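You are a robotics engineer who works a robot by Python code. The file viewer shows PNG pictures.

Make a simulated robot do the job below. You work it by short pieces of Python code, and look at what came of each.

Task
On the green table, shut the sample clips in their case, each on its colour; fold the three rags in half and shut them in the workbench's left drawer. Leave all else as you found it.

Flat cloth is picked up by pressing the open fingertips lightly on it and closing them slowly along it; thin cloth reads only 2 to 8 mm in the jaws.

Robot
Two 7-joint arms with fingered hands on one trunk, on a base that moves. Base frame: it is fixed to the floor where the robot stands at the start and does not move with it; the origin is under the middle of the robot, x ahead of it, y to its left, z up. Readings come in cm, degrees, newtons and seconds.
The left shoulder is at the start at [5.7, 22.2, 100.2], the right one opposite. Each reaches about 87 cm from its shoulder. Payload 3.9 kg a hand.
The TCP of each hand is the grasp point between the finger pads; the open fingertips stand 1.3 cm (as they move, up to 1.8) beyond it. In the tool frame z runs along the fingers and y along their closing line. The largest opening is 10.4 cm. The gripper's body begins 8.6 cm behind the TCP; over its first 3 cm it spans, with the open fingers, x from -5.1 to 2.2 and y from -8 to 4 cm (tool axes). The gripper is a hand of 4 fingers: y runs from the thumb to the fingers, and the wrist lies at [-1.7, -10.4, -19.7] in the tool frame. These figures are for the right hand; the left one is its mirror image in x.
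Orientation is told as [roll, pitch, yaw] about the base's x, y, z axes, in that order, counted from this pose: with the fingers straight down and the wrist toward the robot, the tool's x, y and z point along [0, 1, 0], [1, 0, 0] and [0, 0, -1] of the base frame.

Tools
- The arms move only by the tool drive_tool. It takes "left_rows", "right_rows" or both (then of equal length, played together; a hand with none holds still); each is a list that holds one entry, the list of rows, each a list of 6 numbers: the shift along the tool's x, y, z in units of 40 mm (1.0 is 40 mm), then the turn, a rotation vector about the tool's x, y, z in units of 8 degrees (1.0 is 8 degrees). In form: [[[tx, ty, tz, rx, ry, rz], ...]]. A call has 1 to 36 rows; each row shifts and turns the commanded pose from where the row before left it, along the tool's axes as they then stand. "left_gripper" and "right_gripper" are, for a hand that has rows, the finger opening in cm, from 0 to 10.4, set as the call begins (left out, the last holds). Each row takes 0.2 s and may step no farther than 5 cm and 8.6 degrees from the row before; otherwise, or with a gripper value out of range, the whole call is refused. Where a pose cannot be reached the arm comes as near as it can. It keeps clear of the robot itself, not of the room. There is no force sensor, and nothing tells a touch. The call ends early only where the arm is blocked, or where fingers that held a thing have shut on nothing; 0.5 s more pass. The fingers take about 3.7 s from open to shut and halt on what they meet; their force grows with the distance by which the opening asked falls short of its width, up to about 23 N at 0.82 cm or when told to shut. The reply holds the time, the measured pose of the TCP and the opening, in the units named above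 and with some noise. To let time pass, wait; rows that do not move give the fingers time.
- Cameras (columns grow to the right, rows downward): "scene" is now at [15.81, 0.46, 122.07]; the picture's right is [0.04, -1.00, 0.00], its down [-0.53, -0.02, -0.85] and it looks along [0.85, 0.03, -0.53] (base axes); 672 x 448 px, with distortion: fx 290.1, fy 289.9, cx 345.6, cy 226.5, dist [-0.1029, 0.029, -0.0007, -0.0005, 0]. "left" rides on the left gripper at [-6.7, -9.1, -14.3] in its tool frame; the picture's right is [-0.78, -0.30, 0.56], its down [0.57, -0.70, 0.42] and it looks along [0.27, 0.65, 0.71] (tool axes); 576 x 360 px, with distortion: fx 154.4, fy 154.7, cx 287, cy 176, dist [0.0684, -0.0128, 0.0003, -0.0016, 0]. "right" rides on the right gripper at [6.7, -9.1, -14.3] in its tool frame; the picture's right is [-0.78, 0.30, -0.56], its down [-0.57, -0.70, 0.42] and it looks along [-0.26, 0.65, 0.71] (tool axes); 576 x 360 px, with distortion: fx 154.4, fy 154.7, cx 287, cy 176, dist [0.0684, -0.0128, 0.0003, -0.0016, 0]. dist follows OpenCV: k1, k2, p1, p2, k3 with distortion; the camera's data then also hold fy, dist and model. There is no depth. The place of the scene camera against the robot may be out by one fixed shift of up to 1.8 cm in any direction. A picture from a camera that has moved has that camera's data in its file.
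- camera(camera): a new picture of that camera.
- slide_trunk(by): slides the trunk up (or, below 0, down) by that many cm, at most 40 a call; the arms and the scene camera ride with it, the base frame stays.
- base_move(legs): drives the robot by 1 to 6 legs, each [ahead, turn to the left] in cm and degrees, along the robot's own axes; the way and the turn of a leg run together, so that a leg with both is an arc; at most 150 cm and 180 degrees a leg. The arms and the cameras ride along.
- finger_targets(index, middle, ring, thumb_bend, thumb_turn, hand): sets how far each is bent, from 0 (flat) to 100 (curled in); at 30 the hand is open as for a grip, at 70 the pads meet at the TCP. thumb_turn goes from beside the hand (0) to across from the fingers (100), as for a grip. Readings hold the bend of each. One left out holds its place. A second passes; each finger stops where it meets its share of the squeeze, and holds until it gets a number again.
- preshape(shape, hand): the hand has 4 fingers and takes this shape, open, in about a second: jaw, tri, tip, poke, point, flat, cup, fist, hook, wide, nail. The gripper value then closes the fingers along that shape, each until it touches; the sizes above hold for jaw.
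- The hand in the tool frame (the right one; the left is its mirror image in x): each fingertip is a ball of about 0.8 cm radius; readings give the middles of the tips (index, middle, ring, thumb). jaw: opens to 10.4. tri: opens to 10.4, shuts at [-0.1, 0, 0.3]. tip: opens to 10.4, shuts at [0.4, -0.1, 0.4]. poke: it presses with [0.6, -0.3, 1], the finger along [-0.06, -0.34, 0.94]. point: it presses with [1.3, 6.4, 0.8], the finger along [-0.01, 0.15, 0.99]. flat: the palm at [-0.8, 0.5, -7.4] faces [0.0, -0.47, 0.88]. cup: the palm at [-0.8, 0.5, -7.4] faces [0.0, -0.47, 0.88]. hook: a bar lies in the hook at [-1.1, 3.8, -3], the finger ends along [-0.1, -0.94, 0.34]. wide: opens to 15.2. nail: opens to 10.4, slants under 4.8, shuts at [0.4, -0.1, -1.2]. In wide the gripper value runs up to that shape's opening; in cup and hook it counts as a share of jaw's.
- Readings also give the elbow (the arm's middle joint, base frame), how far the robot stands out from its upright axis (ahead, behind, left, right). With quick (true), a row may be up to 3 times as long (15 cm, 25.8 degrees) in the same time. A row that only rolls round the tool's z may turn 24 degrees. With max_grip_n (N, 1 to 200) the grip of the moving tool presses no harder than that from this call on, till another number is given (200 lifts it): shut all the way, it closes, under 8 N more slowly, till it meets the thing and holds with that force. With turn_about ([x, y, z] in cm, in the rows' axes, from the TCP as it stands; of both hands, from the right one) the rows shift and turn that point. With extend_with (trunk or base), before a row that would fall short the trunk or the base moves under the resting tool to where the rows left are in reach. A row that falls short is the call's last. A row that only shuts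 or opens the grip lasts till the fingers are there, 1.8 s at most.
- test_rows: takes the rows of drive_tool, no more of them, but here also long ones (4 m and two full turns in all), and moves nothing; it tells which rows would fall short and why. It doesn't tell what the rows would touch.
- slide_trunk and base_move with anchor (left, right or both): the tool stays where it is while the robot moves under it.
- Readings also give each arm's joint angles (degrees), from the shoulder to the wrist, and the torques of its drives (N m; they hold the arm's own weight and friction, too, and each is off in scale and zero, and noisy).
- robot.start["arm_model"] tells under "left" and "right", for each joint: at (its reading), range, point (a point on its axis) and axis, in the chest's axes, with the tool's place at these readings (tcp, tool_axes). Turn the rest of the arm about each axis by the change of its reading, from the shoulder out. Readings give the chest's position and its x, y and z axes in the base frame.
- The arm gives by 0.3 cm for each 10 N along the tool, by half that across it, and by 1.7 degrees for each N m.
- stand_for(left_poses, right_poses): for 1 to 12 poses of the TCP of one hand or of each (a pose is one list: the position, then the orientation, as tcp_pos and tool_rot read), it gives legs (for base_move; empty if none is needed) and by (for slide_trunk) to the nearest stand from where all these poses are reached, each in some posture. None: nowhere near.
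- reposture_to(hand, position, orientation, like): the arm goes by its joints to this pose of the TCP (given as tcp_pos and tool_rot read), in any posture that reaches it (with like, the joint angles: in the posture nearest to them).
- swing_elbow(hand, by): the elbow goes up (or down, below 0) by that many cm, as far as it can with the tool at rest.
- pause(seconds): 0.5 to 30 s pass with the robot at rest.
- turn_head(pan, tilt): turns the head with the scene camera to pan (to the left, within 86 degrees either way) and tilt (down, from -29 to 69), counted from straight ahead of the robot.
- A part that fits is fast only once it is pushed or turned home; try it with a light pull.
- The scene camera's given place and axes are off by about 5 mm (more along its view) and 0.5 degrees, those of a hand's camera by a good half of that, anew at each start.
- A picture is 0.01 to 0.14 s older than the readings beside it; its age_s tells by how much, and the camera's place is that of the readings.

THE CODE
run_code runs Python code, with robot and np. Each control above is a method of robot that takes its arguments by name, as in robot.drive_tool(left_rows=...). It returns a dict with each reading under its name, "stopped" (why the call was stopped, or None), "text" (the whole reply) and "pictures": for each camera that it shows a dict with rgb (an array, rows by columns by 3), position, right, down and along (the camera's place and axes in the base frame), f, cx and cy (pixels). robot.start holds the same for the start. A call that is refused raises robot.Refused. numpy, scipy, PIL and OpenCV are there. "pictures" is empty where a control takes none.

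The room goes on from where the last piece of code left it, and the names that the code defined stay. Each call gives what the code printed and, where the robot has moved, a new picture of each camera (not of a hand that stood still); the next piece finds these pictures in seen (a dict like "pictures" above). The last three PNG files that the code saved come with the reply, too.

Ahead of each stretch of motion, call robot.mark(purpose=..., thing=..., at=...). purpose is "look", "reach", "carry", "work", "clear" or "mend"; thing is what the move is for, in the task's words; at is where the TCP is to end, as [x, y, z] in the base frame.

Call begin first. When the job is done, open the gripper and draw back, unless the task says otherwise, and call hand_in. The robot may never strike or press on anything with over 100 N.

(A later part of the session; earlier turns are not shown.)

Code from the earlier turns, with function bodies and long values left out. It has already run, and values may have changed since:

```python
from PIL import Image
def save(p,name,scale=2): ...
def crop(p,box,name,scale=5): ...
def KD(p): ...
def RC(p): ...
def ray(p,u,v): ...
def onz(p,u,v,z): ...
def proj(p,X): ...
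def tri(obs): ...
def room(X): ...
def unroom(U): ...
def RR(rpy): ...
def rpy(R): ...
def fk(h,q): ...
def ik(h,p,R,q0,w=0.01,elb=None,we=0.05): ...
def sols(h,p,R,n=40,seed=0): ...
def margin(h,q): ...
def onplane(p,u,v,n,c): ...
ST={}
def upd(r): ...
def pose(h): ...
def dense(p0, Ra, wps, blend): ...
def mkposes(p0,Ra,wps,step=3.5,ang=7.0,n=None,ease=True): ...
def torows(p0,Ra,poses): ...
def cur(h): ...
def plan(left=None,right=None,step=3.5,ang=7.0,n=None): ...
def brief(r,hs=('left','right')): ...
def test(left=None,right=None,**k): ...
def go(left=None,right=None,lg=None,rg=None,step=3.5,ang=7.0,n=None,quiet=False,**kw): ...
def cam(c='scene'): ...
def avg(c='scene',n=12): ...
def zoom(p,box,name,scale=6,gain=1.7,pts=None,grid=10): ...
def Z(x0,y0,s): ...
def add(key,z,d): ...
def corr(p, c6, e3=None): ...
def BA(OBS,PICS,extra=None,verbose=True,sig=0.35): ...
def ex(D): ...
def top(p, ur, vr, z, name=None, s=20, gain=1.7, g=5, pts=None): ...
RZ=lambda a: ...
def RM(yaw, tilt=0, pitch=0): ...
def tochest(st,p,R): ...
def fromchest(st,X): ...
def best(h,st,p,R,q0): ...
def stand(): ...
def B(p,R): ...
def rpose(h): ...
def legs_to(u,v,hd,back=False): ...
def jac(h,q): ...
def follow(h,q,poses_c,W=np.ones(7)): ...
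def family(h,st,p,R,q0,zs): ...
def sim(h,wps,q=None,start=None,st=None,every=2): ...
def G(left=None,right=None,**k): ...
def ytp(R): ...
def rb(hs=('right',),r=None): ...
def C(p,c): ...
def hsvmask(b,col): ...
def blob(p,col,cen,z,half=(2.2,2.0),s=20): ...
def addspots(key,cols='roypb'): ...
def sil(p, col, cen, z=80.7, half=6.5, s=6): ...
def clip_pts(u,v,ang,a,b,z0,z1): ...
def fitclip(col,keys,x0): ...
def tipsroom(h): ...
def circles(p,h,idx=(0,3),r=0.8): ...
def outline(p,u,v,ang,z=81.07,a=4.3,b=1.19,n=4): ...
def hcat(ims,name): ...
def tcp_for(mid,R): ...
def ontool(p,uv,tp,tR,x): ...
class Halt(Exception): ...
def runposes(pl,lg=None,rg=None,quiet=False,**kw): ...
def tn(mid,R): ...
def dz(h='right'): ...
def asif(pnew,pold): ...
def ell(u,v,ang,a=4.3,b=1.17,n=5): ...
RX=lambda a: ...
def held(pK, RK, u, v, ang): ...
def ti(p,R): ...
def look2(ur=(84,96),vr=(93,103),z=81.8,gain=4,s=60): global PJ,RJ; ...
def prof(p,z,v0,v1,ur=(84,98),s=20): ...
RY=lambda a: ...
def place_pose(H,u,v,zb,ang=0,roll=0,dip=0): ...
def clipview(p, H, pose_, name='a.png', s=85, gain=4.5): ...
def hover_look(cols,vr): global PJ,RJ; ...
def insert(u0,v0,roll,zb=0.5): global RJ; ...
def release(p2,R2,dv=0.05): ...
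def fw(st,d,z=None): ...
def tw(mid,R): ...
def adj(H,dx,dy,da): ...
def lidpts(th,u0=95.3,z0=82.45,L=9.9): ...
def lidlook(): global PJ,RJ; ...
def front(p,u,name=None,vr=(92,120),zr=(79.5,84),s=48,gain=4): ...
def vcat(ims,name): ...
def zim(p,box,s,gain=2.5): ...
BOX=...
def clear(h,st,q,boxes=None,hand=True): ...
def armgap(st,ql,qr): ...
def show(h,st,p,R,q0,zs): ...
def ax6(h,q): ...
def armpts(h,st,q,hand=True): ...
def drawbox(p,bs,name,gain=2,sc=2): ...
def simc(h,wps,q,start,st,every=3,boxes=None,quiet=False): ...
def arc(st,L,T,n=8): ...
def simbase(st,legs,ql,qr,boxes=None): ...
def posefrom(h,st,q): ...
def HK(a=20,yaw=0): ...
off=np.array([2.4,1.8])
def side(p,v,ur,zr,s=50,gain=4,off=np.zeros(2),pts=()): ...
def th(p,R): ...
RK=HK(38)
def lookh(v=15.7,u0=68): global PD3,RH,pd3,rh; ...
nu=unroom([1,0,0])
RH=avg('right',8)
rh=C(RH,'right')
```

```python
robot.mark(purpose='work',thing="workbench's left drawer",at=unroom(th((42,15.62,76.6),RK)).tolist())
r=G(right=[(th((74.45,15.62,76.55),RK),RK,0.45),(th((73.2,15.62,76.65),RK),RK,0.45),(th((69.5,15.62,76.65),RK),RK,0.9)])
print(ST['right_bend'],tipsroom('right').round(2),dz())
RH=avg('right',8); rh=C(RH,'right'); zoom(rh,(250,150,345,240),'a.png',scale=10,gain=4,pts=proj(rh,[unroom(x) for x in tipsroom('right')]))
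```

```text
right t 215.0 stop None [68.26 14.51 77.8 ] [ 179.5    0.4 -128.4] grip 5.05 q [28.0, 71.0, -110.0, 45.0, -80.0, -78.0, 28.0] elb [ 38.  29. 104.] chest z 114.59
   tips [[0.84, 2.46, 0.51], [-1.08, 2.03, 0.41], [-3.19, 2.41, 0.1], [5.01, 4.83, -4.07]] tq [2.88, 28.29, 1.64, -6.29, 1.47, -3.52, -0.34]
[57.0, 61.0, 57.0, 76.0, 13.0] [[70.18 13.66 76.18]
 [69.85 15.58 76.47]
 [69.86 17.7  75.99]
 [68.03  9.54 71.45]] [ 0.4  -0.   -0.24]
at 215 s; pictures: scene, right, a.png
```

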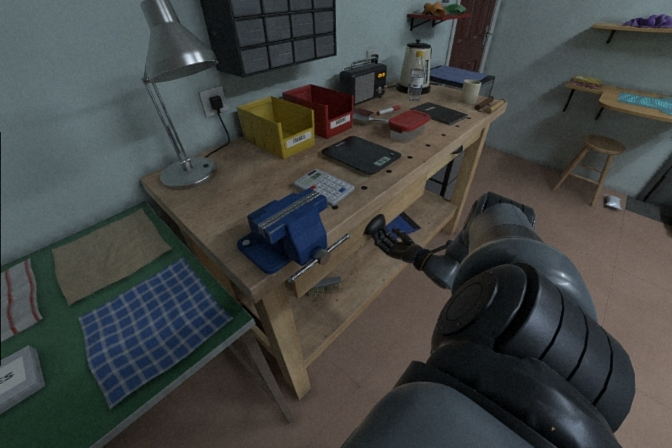

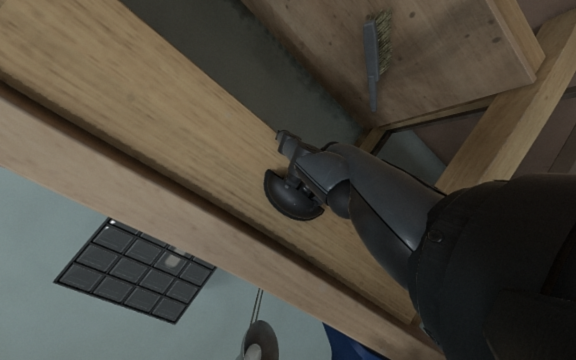

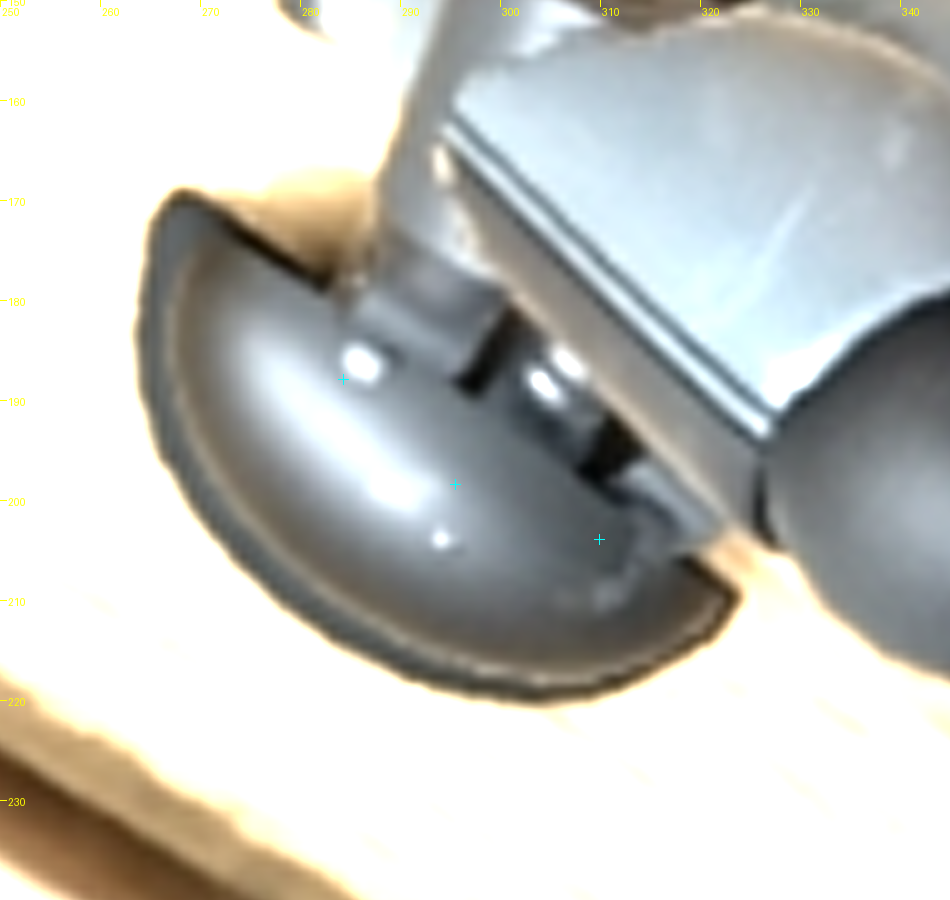

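```python
r=G(right=[(th((50,15.62,76.6),RK),RK,1.8)])
print(ST['right_bend'],tipsroom('right').round(2),dz())
PD3=avg('scene',8); pd3=C(PD3,'scene'); zoom(pd3,(260,140,500,360),'a.png',scale=4,gain=2.2,grid=20)
```

```text
right t 217.7 stop None [48.85 14.39 77.9 ] [ 179.8    0.3 -128.6] grip 5.0 q [10.0, 78.0, -113.0, 55.0, -77.0, -100.0, 25.0] elb [ 31.  28. 106.] chest z 114.59
   tips [[0.83, 2.42, 0.38], [-1.02, 2.28, 0.36], [-3.24, 2.57, -0.04], [5.01, 4.83, -4.07]] tq [-4.3, 27.47, -2.72, -4.19, 0.44, -3.44, -0.49]
[58.0, 59.0, 57.0, 76.0, 13.0] [[50.65 13.56 76.24]
 [50.55 15.41 76.35]
 [50.43 17.64 75.88]
 [48.66  9.42 71.56]] [ 0.49 -0.12 -0.09]
at 218 s; pictures: scene, right, a.png
```

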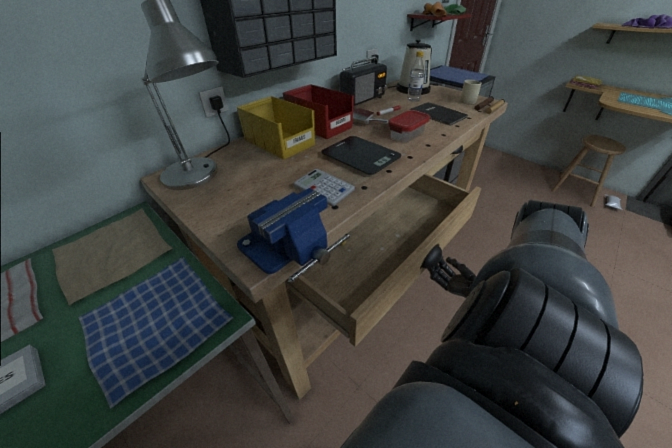

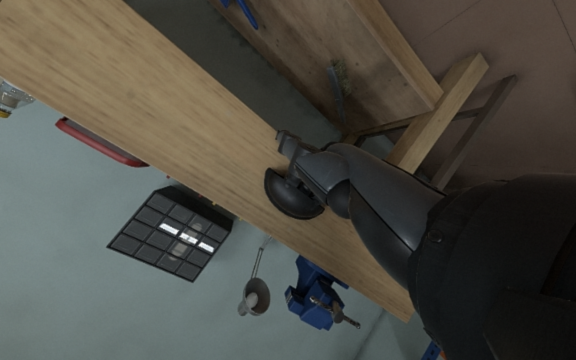

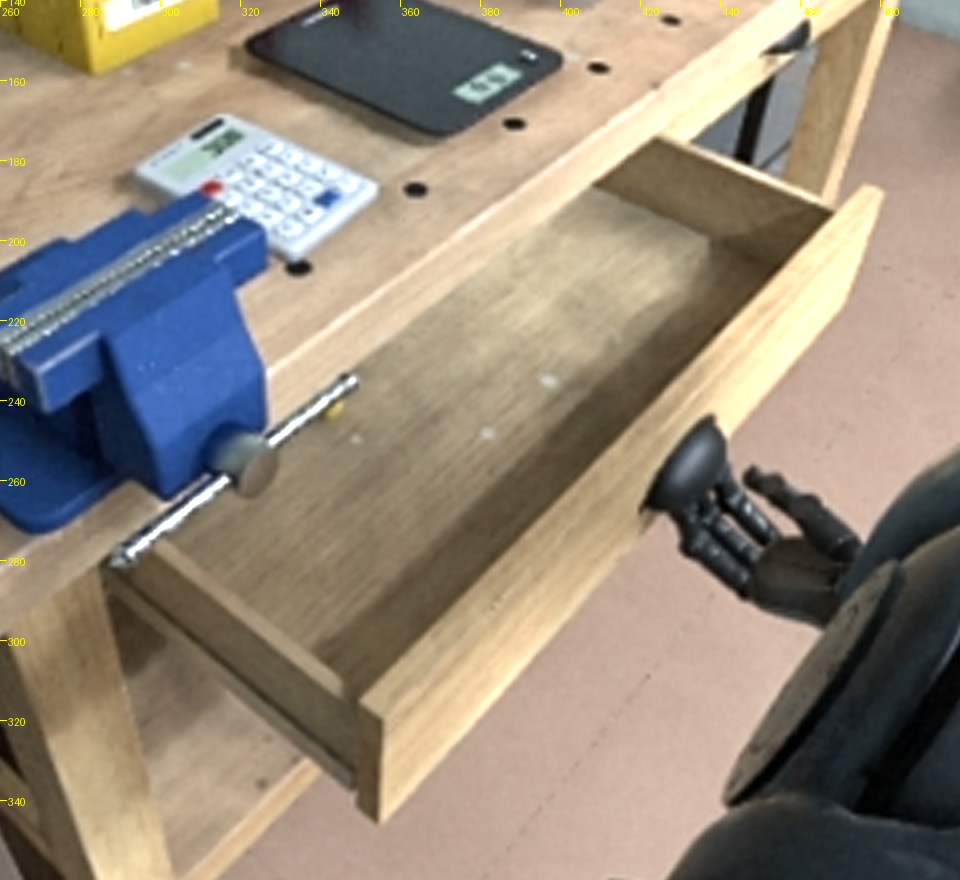

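```python
st=stand(); q=np.array(ST['right_joint angles'])
F=51.3
drawbox(dict(pd3,rgbf=PD3['rgbf']),[((F,F+1.9),(-14.8,46.7),(71,82.7))],'a.png'); im=Image.open('a.png').crop((520,280,1000,720)).resize((960,880),Image.BICUBIC); im.save('a.png')
for a in (38,31):
    R=HK(a); o=simc('right',[(th((38,15.5,76.5),R),R)],q,rpose('right'),st,every=2)
for nm,px,z in [('FL top',(355.5,319.5),82.7),('FL top in',(350,315),82.7),('FR top',(480.5,188.5),82.7),('FR top in',(475.5,186),82.7),('FL bot',(355,345.5),71)]:
    print(nm,room(onz(pd3,px[0]+off[0],px[1]+off[1],z)).round(1))
```

```text
[43. 14. 78.] [   3.   76. -113.   53.  -75. -106.   26.] e0.0 m9 elb [ 29.  28. 105.] wr [21. 16. 74.] (27.6, 'vbar', 3)
[36. 14. 78.] [  -5.   73. -113.   48.  -72. -113.   29.] e0.0 m2 elb [ 26.  28. 104.] wr [14. 16. 74.] (29.2, 'vbar', 3)
rows 4 worst (26.9, 'vbar', 3, 0) margin 2
[43. 14. 78.] [   5.   79. -115.   56.  -77. -104.   25.] e0.0 m11 elb [ 29.  27. 107.] wr [21. 16. 75.] (27.8, 'vbar', 3)
[37. 14. 78.] [  -1.   79. -117.   56.  -77. -108.   26.] e0.0 m7 elb [ 27.  27. 107.] wr [14. 16. 77.] (29.2, 'vbar', 3)
rows 4 worst (27.0, 'vbar', 3, 0) margin 7
FL top [52.3 47.1 82.7]
FL top in [53.7 47.1 82.7]
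FR top [ 52.1 -14.   82.7]
FR top in [ 53.9 -14.3  82.7]
FL bot [52.2 46.9 71. ]
at 218 s; pictures: a.png
```

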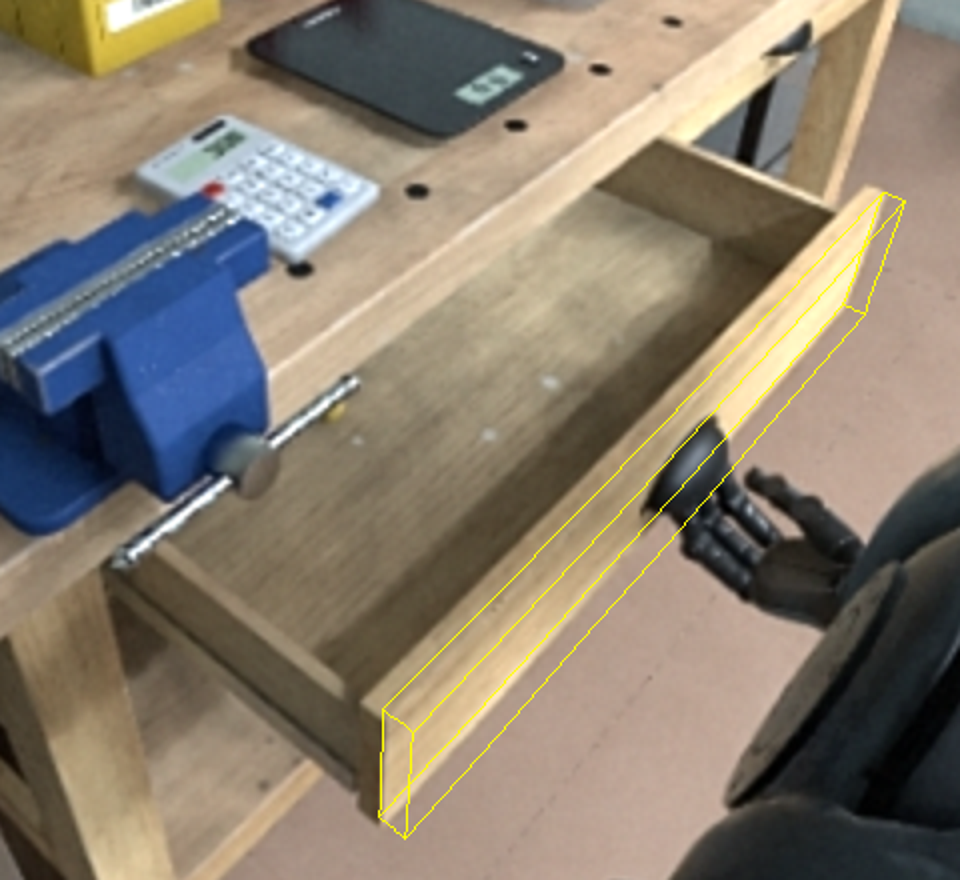

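```python
for u,a in ((44,35),(41,33.5),(38,32)):
    R=HK(a); r=G(right=[(th((u,15.5,76.55),R),R,1.0)])
    d=dz(); print(ST['right_bend'],tipsroom('right').round(2)[1],d)
    if d[0]>0.8: break
PD3=avg('scene',8); pd3=C(PD3,'scene'); zoom(pd3,(260,140,560,400),'a.png',scale=3.5,gain=2.2,grid=20)
```

```text
right t 219.4 stop None [42.97 14.35 77.92] [ 180.     0.3 -125.7] grip 4.94 q [4.0, 79.0, -114.0, 56.0, -78.0, -104.0, 26.0] elb [ 29.  27. 106.] chest z 114.58
   tips [[0.83, 2.42, 0.38], [-1.06, 2.22, 0.49], [-3.29, 2.75, -0.09], [5.01, 4.83, -4.07]] tq [-6.75, 28.27, -4.11, -4.14, 0.56, -3.63, -0.46]
[57.0, 59.0, 56.0, 76.0, 13.0] [44.67 15.41 76.41] [ 0.55 -0.04 -0.11]
right t 220.5 stop None [40.01 14.34 77.97] [ 179.9    0.3 -124.1] grip 4.97 q [1.0, 79.0, -114.0, 56.0, -77.0, -106.0, 26.0] elb [ 28.  27. 106.] chest z 114.58
   tips [[0.83, 2.42, 0.38], [-1.13, 2.43, 0.37], [-3.22, 2.64, -0.11], [5.01, 4.83, -4.07]] tq [-6.94, 28.07, -4.82, -3.4, 0.08, -3.23, -0.49]
[58.0, 58.0, 57.0, 76.0, 13.0] [41.68 15.47 76.17] [ 0.54 -0.05 -0.1 ]
right t 221.6 stop None [37.02 14.31 77.94] [ 179.9    0.3 -122.7] grip 4.97 q [-2.0, 78.0, -114.0, 54.0, -77.0, -108.0, 26.0] elb [ 27.  28. 106.] chest z 114.59
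   tips [[0.86, 2.37, 0.27], [-1.13, 1.98, 0.32], [-3.2, 2.76, -0.17], [5.01, 4.83, -4.07]] tq [-8.8, 27.65, -5.19, -3.5, 0.06, -3.61, -0.43]
[58.0, 61.0, 55.0, 76.0, 13.0] [38.37 15.45 76.45] [ 0.52 -0.08 -0.17]
at 222 s; pictures: scene, right, a.png
```

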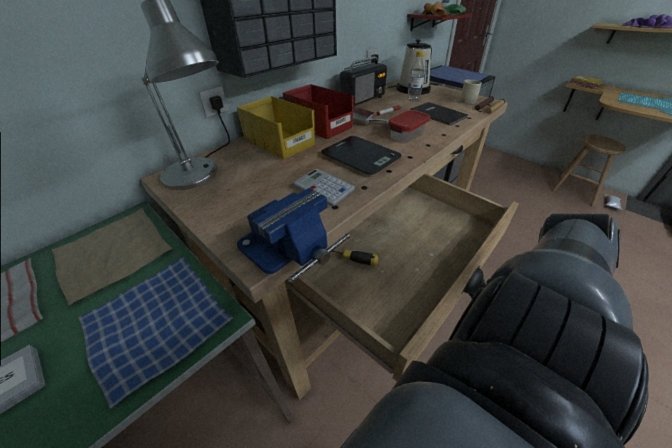

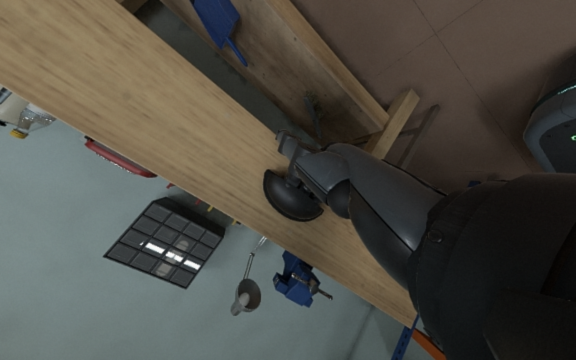

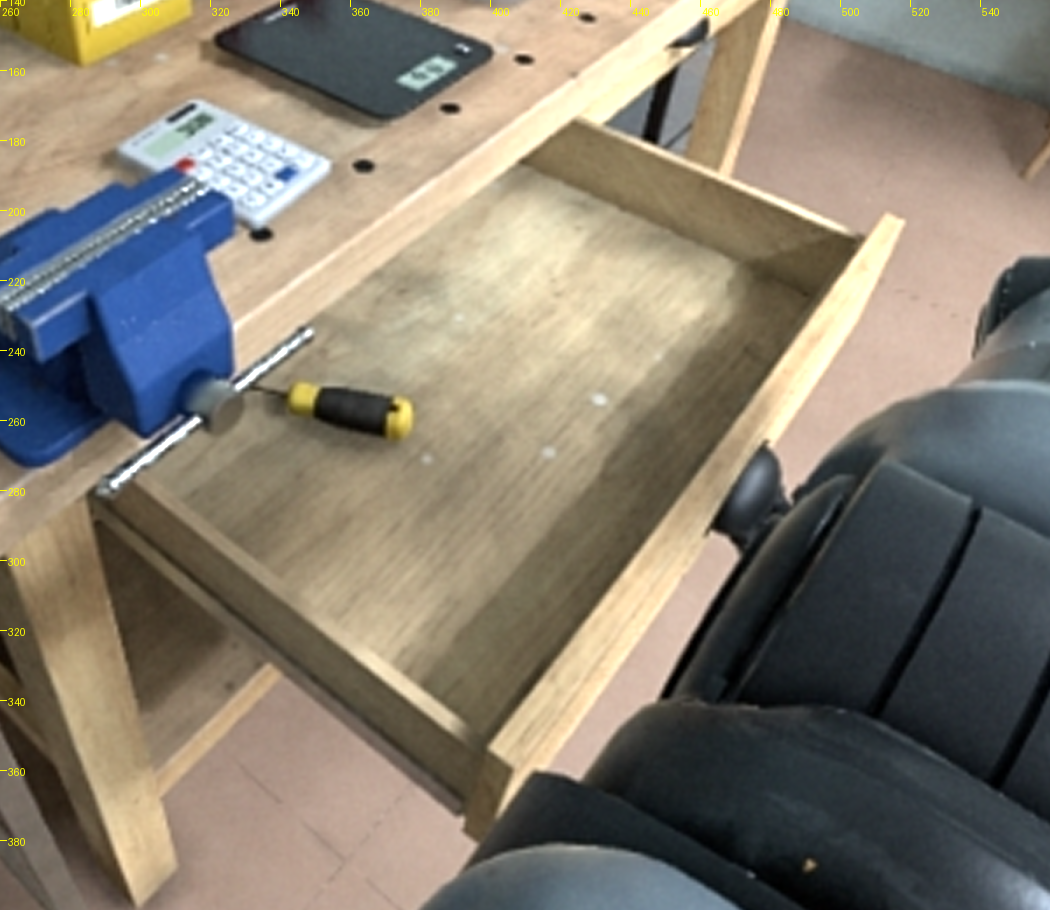

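```python
R=HK(32)
robot.mark(purpose='clear',thing="workbench's left drawer",at=unroom(th((34,16.5,73),R)).tolist())
r=G(right=[(th((38.9,15.45,76.3),R),R,0.9),(th((38.7,15.45,72.8),R),R,1.2),(th((34,16.5,73),HK(24)),HK(24),2.5)])
print(ST['right_bend'],tipsroom('right').round(2),dz())
PDO=avg('scene',12); pdo=C(PDO,'scene')
top(pdo,(36,80),(-18,52),72.8,'a.png',s=18,gain=2.2)
zoom(pdo,(230,180,400,300),'b.png',scale=7,gain=2.5)
```

```text
right t 223.4 stop None [32.64 15.41 74.86] [ 179.8    0.  -114.1] grip 5.37 q [-6.0, 76.0, -116.0, 52.0, -78.0, -105.0, 25.0] elb [ 25.  28. 105.] chest z 114.57
   tips [[0.86, 1.31, 0.02], [-1.13, 2.24, 0.44], [-3.19, 2.54, 0.02], [5.01, 4.83, -4.07]] tq [-4.73, 22.03, -2.43, -3.26, 0.03, -1.39, -0.22]
[70.0, 59.0, 57.0, 76.0, 13.0] [[33.2  14.55 73.67]
 [33.96 16.54 73.  ]
 [33.71 18.6  72.55]
 [30.89 10.41 68.79]] [-0.09  0.02  0.11]
at 223 s; pictures: scene, right, a.png, b.png
```

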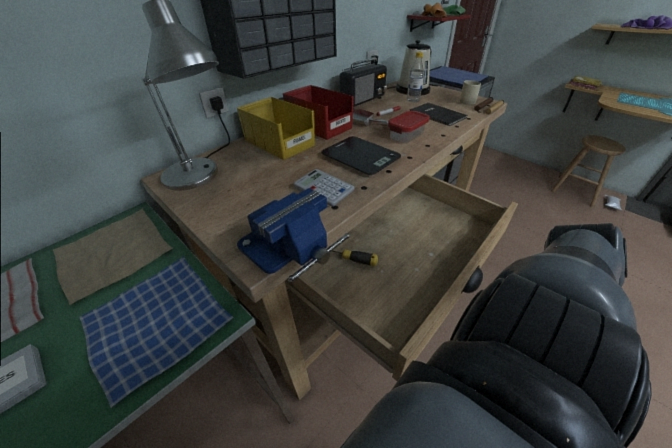

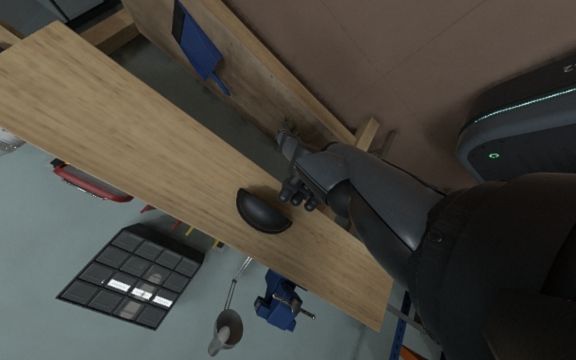

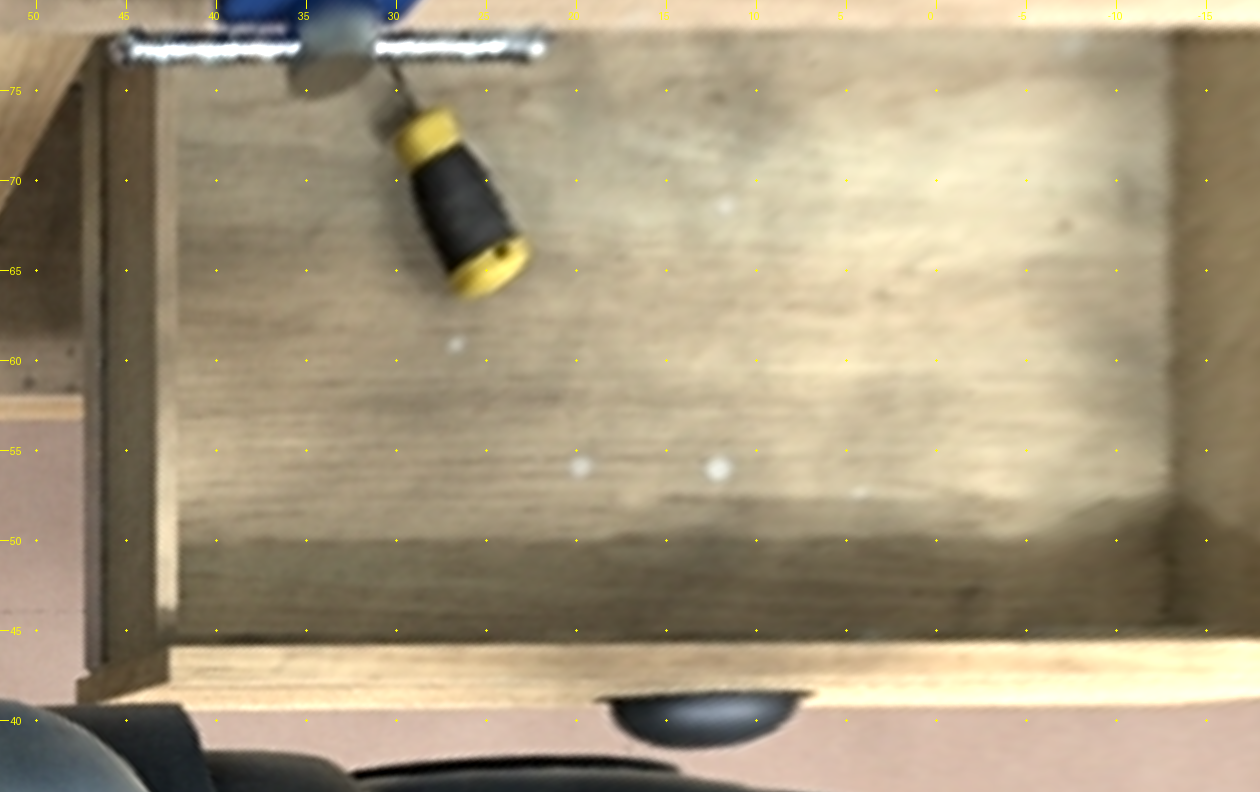

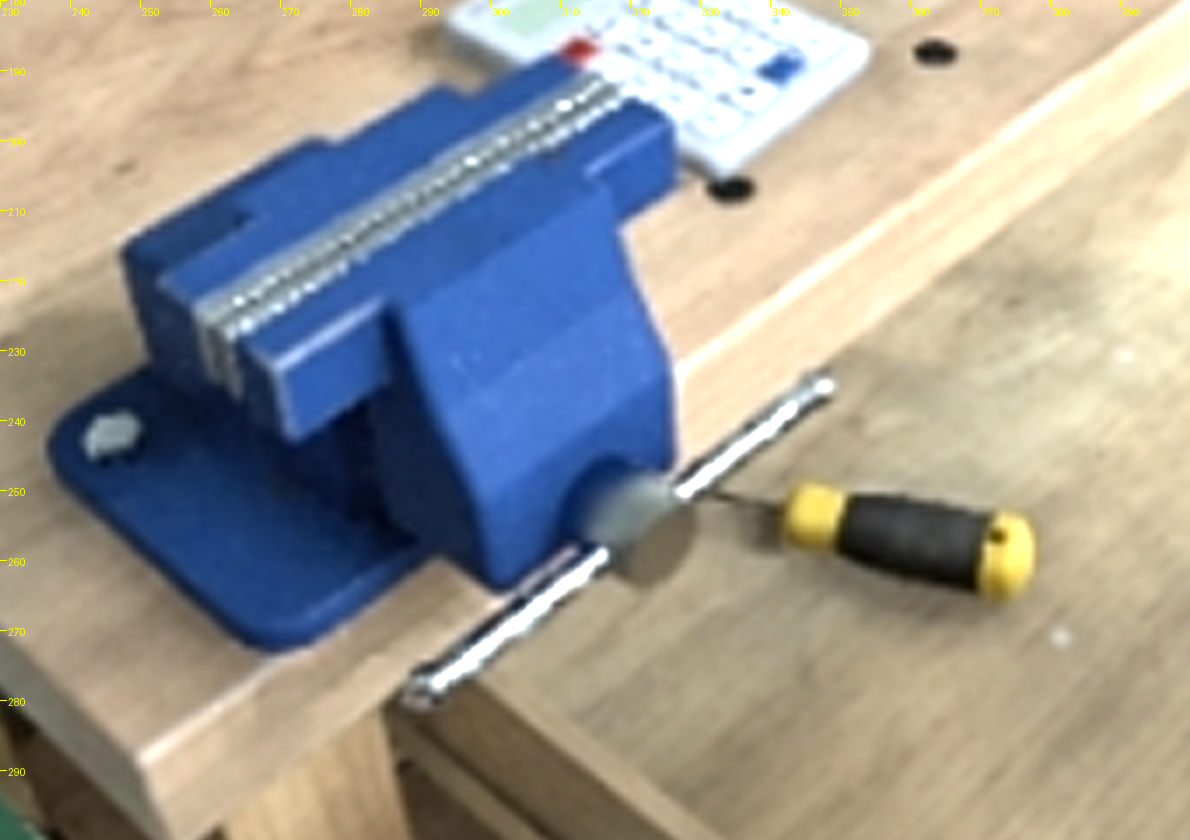

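```python
robot.mark(purpose='look',thing='blue rag',at=ST['right_tcp_pos'])
r=upd(robot.turn_head(pan=0,tilt=45))
PB=avg('scene',14); pb=C(PB,'scene')
top(pb,(66,134),(54,124),80.7,'a.png',s=14,gain=2.4)
top(pb,(68,101),(58,92),80.7,'b.png',s=30,gain=2.4,g=2)
BOX.update({'dfront':((40.2,42.1),(-15,47.3),(70.8,82.7)),'dbody':((42,75),(-14,46),(71,81)),'cup':((37.5,40.2),(10.5,21),(75,79.5))})
```

```text
at 225 s; pictures: scene, a.png, b.png
```

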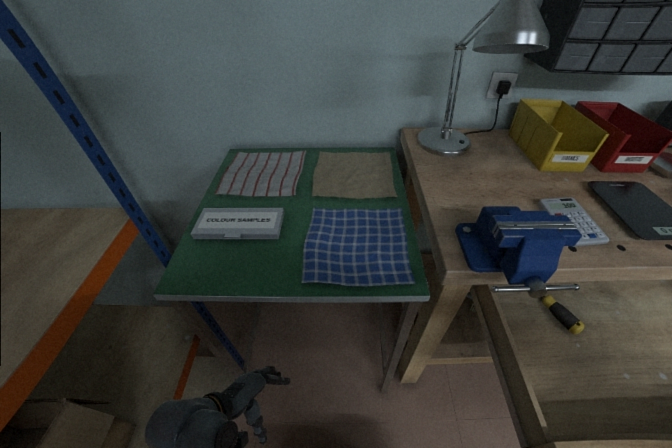

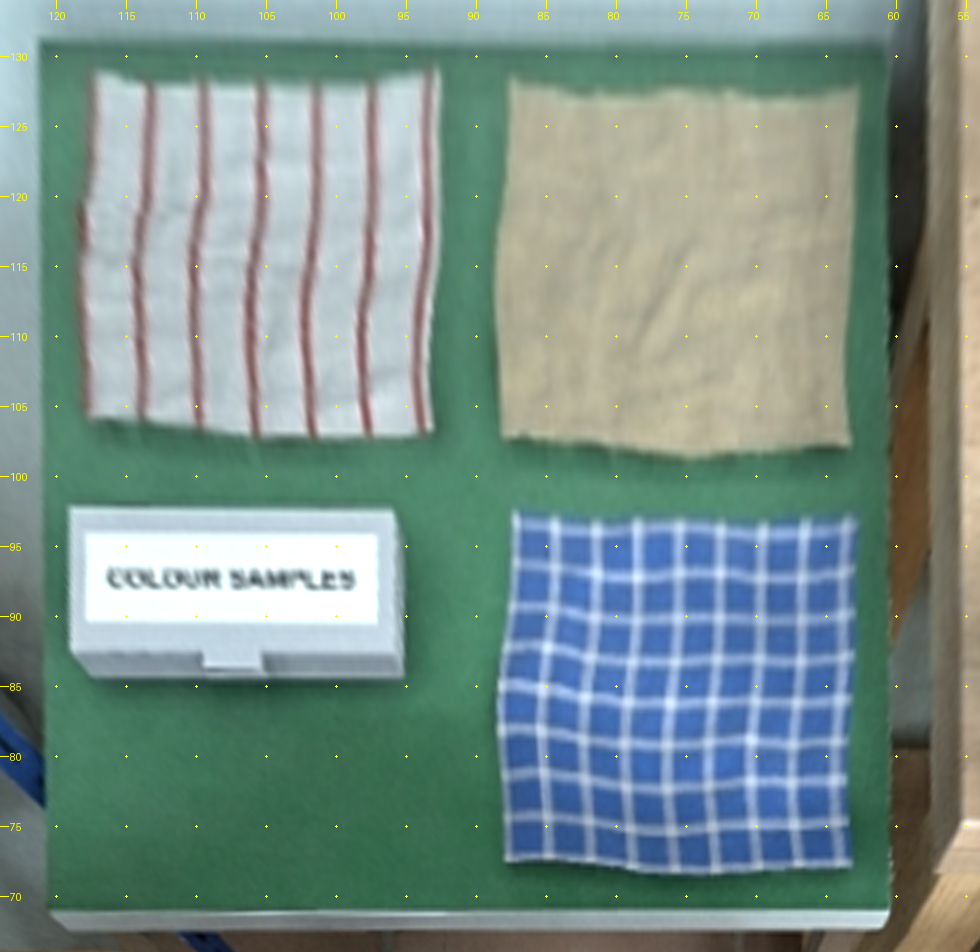

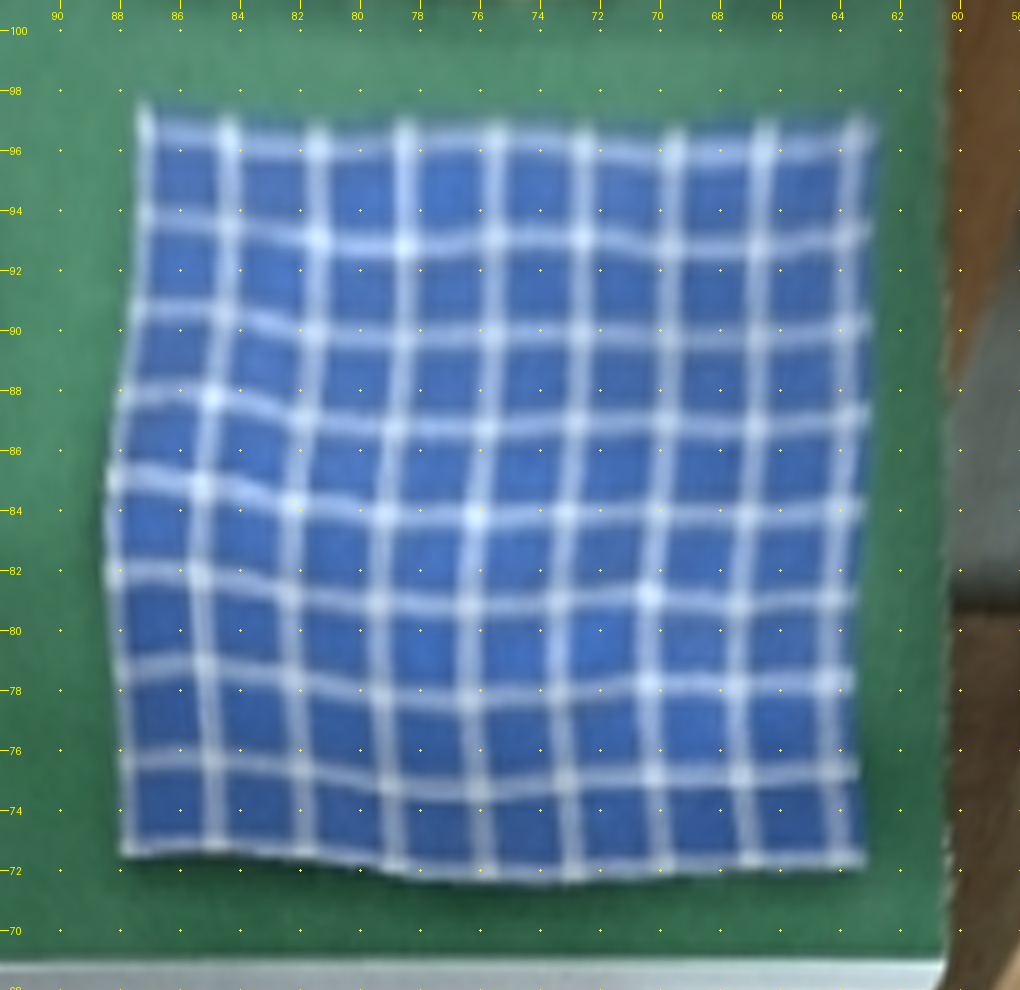

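```python
BOX['vise']=((65,82),(37,52.5),(88,100.5)); BOX['vbar']=((60.5,65),(37,54),(89,96)); BOX['bench']=((69,132),(-85,58),(82.8,88.3))
BOX['case']=((84.2,95.4),(94.8,117.5),(80,82.6))
def handpts(h,p,R,op=5.5):
    sx=1 if h=='right' else -1; y=op/2+0.8
    L=[(1,y,0.3,1),(-3.4,y,0,1),(0,-y,0.2,1),(1,y+1.5,-4,1.4),(-3.5,y+1.5,-4,1.4),(0,-y-1.8,-4,1.5),(0,-6,-8,2.2),(-3,2,-8.5,2.4),(0.5,2,-8.5,2.2)]
    return np.array([np.r_[p+R@np.array([a*sx,b,c]),r] for a,b,c,r in L])
def clearh(h,p,R,op=5.5,boxes=None):
    o=handpts(h,p,R,op); res=(99,None,None)
    for n,b in (boxes or BOX).items():
        b=np.array(b); d=np.linalg.norm(np.maximum(np.maximum(b[:,0]-o[:,:3],o[:,:3]-b[:,1]),0),axis=1)-o[:,3]
        i=int(d.argmin())
        if d[i]<res[0]: res=(round(float(d[i]),1),n,i)
    return res
st=stand(); q=np.array(ST['right_joint angles']); p0=rpose('right')
Rh=p0[1]; Re=RM(-8,0,0)
for dzc in (8,):
    s2=st[:3]+(st[3]+dzc,); start=(p0[0]+[0,0,dzc],p0[1])
    W=[((36,15,92),RM(0,0,85)@RZ(-140)),((58,18,100),RM(10,0,60)@RZ(-75)),((76,36,110),RM(15,0,35)@RZ(-25)),((86,60,104),RM(0,0,12)),((84.6,65.7,87),Re),((84.6,65.7,81.5),Re)]
    o=simc('right',W,q,start,s2)
    print(min(clearh('right',*x) for x in mkposes(*start,W[:-1])))
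```

```text
[34. 15. 86.] [   3.   90. -122.   66.  -93.  -98.   37.] e0.0 m17 elb [ 28.  26. 120.] wr [12. 15. 92.] (9.6, 'cup', 14)
[35. 15. 90.] [  13.  103. -124.   73. -112.  -91.   57.] e0.0 m23 elb [ 29.  27. 127.] wr [15. 12. 99.] (11.8, 'cup', 14)
[38. 15. 93.] [  22.  114. -118.   77. -132.  -86.   84.] e0.0 m29 elb [ 28.  28. 132.] wr [ 20.   9. 104.] (12.5, 'dfront', 14)
[45. 16. 95.] [  27.  119. -107.   79. -144.  -84.  115.] e0.0 m20 elb [ 28.  29. 134.] wr [ 28.   7. 106.] (12.6, 'dfront', 14)
[51. 17. 98.] [  31.  118.  -98.   76. -148.  -86.  145.] e0.0 m16 elb [ 28.  28. 133.] wr [ 35.   6. 108.] (13.6, 'dfront', 15)
[ 58.  18. 100.] [  33.  114.  -94.   72. -145.  -88.  164.] e3.1 m8 elb [ 30.  28. 132.] wr [ 41.   6. 107.] (12.7, 'dfront', 15)
[ 60.  20. 101.] [  33.  118.  -92.   82. -141.  -81.  164.] e5.5 m8 elb [ 29.  28. 133.] wr [ 41.  10. 107.] (12.7, 'dfront', 15)
[ 62.  22. 102.] [  33.  121.  -91.   92. -136.  -73.  165.] e7.7 m7 elb [ 28.  29. 135.] wr [ 42.  14. 107.] (13.0, 'dfront', 15)
[ 65.  25. 104.] [  33.  123.  -88.  100. -130.  -65.  165.] e9.5 m7 elb [ 27.  29. 136.] wr [ 44.  18. 107.] (10.7, 'vbar', 14)
[ 67.  27. 105.] [  33.  125.  -85.  107. -123.  -56.  165.] e10.9 m7 elb [ 27.  30. 136.] wr [ 45.  23. 108.] (7.5, 'vise', 14)
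[ 69.  29. 106.] [  33.  125.  -85.  111. -116.  -53.  165.] e12.2 m7 elb [ 27.  30. 136.] wr [ 46.  26. 108.] (6.0, 'vise', 14)
[ 72.  32. 108.] [  33.  125.  -85.  115. -109.  -51.  165.] e13.6 m7 elb [ 27.  30. 136.] wr [ 46.  28. 108.] (4.9, 'vise', 14)
[ 74.  34. 109.] [  33.  124.  -84.  118. -102.  -49.  165.] e15.1 m7 elb [ 27.  30. 136.] wr [ 46.  31. 108.] (4.2, 'vise', 14)
[ 76.  36. 110.] [ 34. 124. -84. 121. -95. -48. 165.] e16.7 m7 elb [ 27.  29. 136.] wr [ 47.  33. 108.] (3.8, 'vise', 14)
[ 77.  39. 109.] [ 50. 116. -69. 117. -79.  -2. 165.] e8.0 m7 elb [ 30.  28. 134.] wr [ 59.  38. 120.] (10.8, 'vise', 14)
[ 78.  42. 108.] [ 103.  117. -123.  128.   53.   -6.   25.] e8.3 m16 elb [ 29.  28. 132.] wr [ 62.  35. 122.] (11.2, 'vise', 14)
[ 80.  45. 108.] [ 101.  111. -125.  119.  -12.   -1.   99.] e1.0 m22 elb [ 32.  28. 132.] wr [ 63.  38. 121.] (10.9, 'vise', 14)
[ 81.  48. 107.] [ 103.  105. -127.  123.    5.  -13.   89.] e0.0 m20 elb [ 35.  28. 133.] wr [ 65.  42. 121.] (10.2, 'vise', 14)
[ 85.  57. 105.] [ 108.   81. -126.  121.   27.  -37.   98.] e0.0 m21 elb [ 46.  33. 135.] wr [ 70.  54. 121.] (8.8, 'vise', 14)
[86. 62. 98.] [ 104.   64. -124.  114.   35.  -44.  108.] e0.0 m23 elb [ 52.  38. 134.] wr [ 72.  61. 116.] (6.3, 'vise', 14)
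[85. 65. 90.] [  96.   52. -124.  106.   38.  -46.  113.] e0.0 m23 elb [ 56.  42. 130.] wr [ 74.  64. 109.] (6.5, 'vise', 9)
[85. 66. 82.] [  86.   43. -124.   95.   34.  -44.  118.] e0.0 m23 elb [ 58.  45. 124.] wr [ 74.  65. 101.] (2.6, 'vise', 8)
rows 42 worst (2.6, 'vise', 8, 41) margin 7
(2.1, 'cup', 0)
at 225 s; pictures: none, as the robot has not moved
```

```python
from scipy.interpolate import CubicSpline
def jpath(h,st,qs,n=10):
    cs=CubicSpline(np.linspace(0,1,len(qs)),np.array(qs,float),bc_type='natural')
    return [posefrom(h,st,cs(s)) for s in np.linspace(0,1,n+1)[1:]]
def evalp(h,W,q,start,st,op=5.5):
    o=simc(h,W,q,start,st,quiet=True); ch=min(clearh(h,*x,op=op) for x in mkposes(*start,W)[2:]); return o,ch
rng=np.random.default_rng(0); res=[]
for dzc in (0,8):
    s2=st[:3]+(st[3]+dzc,); start=(p0[0]+[0,0,dzc],p0[1])
    qe=family('right',s2,(84.6,66,93),RM(-8,0,3),[96,52,-124,106,38,-46,113],[s2[3]+7])[0][0]
    for k in range(60):
        q1=q+(qe-q)/3+rng.normal(0,1,7)*[10,8,6,12,15,12,12]+[0,22,0,10,-15,0,0]
        q2=q+2*(qe-q)/3+rng.normal(0,1,7)*[10,8,6,12,15,12,12]+[10,22,0,10,0,0,0]
        W=jpath('right',s2,[q,q1,q2,qe],12)
        ch=min(clearh('right',*x) for x in W)
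        if ch[0]<3: continue
        o,ch=evalp('right',W,q,start,s2); L=sum(np.linalg.norm(W[i+1][0]-W[i][0]) for i in range(len(W)-1))
        res.append((dzc,o[2],ch,round(o[3]),round(o[4],1),len(o[5]),round(L),W,o[0].round(0)))
for x in sorted([x for x in res if x[4]<0.3],key=lambda x:x[6])[:12]: print(x[:7],x[8])
```

```text
at 225 s; pictures: none, as the robot has not moved
```

```python
print(len(res)); print([x[:7] for x in res[:5]])
dzc=8; s2=st[:3]+(st[3]+dzc,); start=(p0[0]+[0,0,dzc],p0[1])
qe=family('right',s2,(84.6,66,93),RM(-8,0,3),[96,52,-124,106,38,-46,113],[s2[3]+7])[0][0]; print(qe.round(0))
for qs in ([q,qe],[q,q+(qe-q)/3+[0,22,0,10,-15,0,0],q+2*(qe-q)/3+[10,22,0,10,0,0,0],qe]):
    for w in jpath('right',s2,qs,10): print(w[0].round(0),ytp(w[1]).round(0),clearh('right',*w))
    print()
```

```text
0
[]
[  94.   55. -115.  109.   41.  -53.  109.]
[41. 14. 81.] [ 168.   12. -122.] (-1.4, 'dfront', 3)
[49. 14. 79.] [ 158.   28. -127.] (-2.4, 'dbody', 7)
[57. 15. 78.] [ 149.   46. -128.] (-2.4, 'dbody', 7)
[64. 18. 78.] [ 134.   65. -120.] (-2.4, 'dbody', 7)
[70. 22. 77.] [ 76.  79. -66.] (-2.4, 'dbody', 7)
[76. 29. 78.] [10. 68. -3.] (-2.4, 'bench', 7)
[81. 38. 80.] [-3. 49.  8.] (-2.4, 'bench', 7)
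[85. 47. 84.] [-6. 31.  9.] (-2.2, 'vise', 6)
[86. 57. 88.] [-7. 14.  7.] (-1.0, 'bench', 0)
[85. 66. 93.] [-8. -0.  3.] (5.4, 'bench', 1)

[39. 13. 85.] [ 171.    9. -119.] (-1.4, 'cup', 3)
[46. 10. 87.] [ 163.   21. -124.] (-2.4, 'dfront', 7)
[53.  9. 90.] [ 157.   37. -131.] (0.4, 'dbody', 8)
[60.  8. 92.] [ 153.   58. -139.] (4.3, 'dbody', 8)
[68. 10. 94.] [ 156.   83. -151.] (1.7, 'bench', 8)
[75. 16. 94.] [-31.  71.  31.] (4.5, 'bench', 2)
[82. 26. 95.] [-25.  48.  24.] (1.8, 'vise', 6)
[86. 39. 94.] [-18.  28.  17.] (-2.2, 'vise', 6)
[87. 53. 94.] [-12.  13.  11.] (0.6, 'vise', 5)
[85. 66. 93.] [-8. -0.  3.] (5.4, 'bench', 1)
at 225 s; pictures: none, as the robot has not moved
```

```python
res=[]
for dzc in (0,8):
    s2=st[:3]+(st[3]+dzc,); start=(p0[0]+[0,0,dzc],p0[1])
    qe=family('right',s2,(84.6,66,93),RM(-8,0,3),[96,52,-124,106,38,-46,113],[s2[3]+7])[0][0]
    J=jpath('right',s2,[q,qe],10)
    for k in range(25):
        P=np.array([(32,15,90),(48,15,96),(66,22,103),(80,38,110),(86,55,107),(84.6,66,93)],float); P[1:5]+=rng.normal(0,1,(4,3))*[3,3,1]
        idx=[0,2,4,6,8,9]; W=[(P[i],J[idx[i]][1]) for i in range(6)]
        if k%2: W=[(P[i],J[[0,1,3,5,7,9][i]][1]) for i in range(6)]
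        o,ch=evalp('right',W,q,start,s2); L=sum(np.linalg.norm(W[i+1][0]-W[i][0]) for i in range(len(W)-1))
        res.append((dzc,o[2],ch,round(o[3]),round(o[4],1),len(o[5]),round(L),W,o[0].round(0)))
good=[x for x in res if x[4]<0.3 and x[2][0]>2]
print(len(good))
for x in sorted(good,key=lambda x:-min(x[1][0],x[2][0])-0.2*x[3])[:10]: print(x[:7],x[8])
for x in res[:4]+res[25:29]: print(x[:7],x[8])
```

```text
20
(8, (5.4, 'vbar', 15, 18), (3.7, 'dfront', 3), 4, np.float64(0.0), 36, 100) [ 52.  50. -66. 107.  28. -74.  81.]
(8, (3.0, 'vise', 13, 16), (3.1, 'dfront', 3), 4, np.float64(0.0), 36, 98) [ 49.  48. -62. 106.  26. -76.  78.]
(8, (2.3, 'vise', 15, 20), (2.6, 'dfront', 3), 4, np.float64(0.0), 39, 100) [ 49.  48. -62. 106.  26. -76.  78.]
(8, (3.2, 'vise', 14, 14), (2.3, 'vise', 2), 4, np.float64(0.0), 32, 94) [ 48.  48. -62. 106.  26. -76.  78.]
(8, (2.1, 'vise', 15, 19), (2.7, 'dfront', 3), 4, np.float64(0.0), 36, 101) [ 50.  49. -64. 106.  27. -75.  79.]
(8, (2.1, 'vise', 14, 16), (2.1, 'vise', 8), 4, np.float64(0.0), 36, 96) [ 49.  48. -62. 106.  26. -76.  78.]
(8, (1.8, 'vise', 13, 14), (2.2, 'dfront', 3), 4, np.float64(0.0), 33, 97) [ 53.  51. -67. 107.  28. -74.  81.]
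(8, (1.7, 'vise', 13, 16), (2.3, 'vise', 8), 4, np.float64(0.0), 36, 100) [ 45.  45. -57. 106.  23. -78.  74.]
(0, (1.8, 'vise', 6, 37), (2.4, 'cup', 1), 2, np.float64(0.0), 38, 98) [ 50.  47. -51. 110.  31. -86.  71.]
(0, (1.6, 'vise', 15, 21), (2.4, 'cup', 1), 2, np.float64(0.0), 39, 105) [ 53.  50. -55. 111.  33. -84.  74.]
(0, (-0.1, 'vise', 14, 19), (0.4, 'vise', 8), 2, np.float64(0.0), 39, 101) [ 49.  46. -50. 110.  30. -87.  70.]
(0, (0.9, 'vise', 6, 36), (1.6, 'vise', 8), 2, np.float64(0.0), 37, 94) [ 46.  42. -46. 109.  26. -89.  66.]
(0, (1.6, 'vise', 15, 21), (2.4, 'cup', 1), 2, np.float64(0.0), 39, 105) [ 53.  50. -55. 111.  33. -84.  74.]
(0, (-0.6, 'vise', 15, 19), (2.2, 'vise', 8), 2, np.float64(0.0), 35, 99) [ 41.  34. -39. 108.  20. -92.  59.]
(8, (1.8, 'vise', 13, 14), (2.2, 'dfront', 3), 4, np.float64(0.0), 33, 97) [ 53.  51. -67. 107.  28. -74.  81.]
(8, (0.3, 'vise', 13, 16), (1.0, 'vise', 8), 4, np.float64(0.0), 35, 96) [ 45.  45. -57. 106.  23. -77.  74.]
(8, (2.3, 'vise', 15, 20), (2.6, 'dfront', 3), 4, np.float64(0.0), 39, 100) [ 49.  48. -62. 106.  26. -76.  78.]
(8, (-0.2, 'vise', 14, 15), (-0.4, 'vise', 8), 4, np.float64(0.0), 35, 98) [ 41.  42. -53. 105.  21. -79.  70.]
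at 225 s; pictures: none, as the robot has not moved
```

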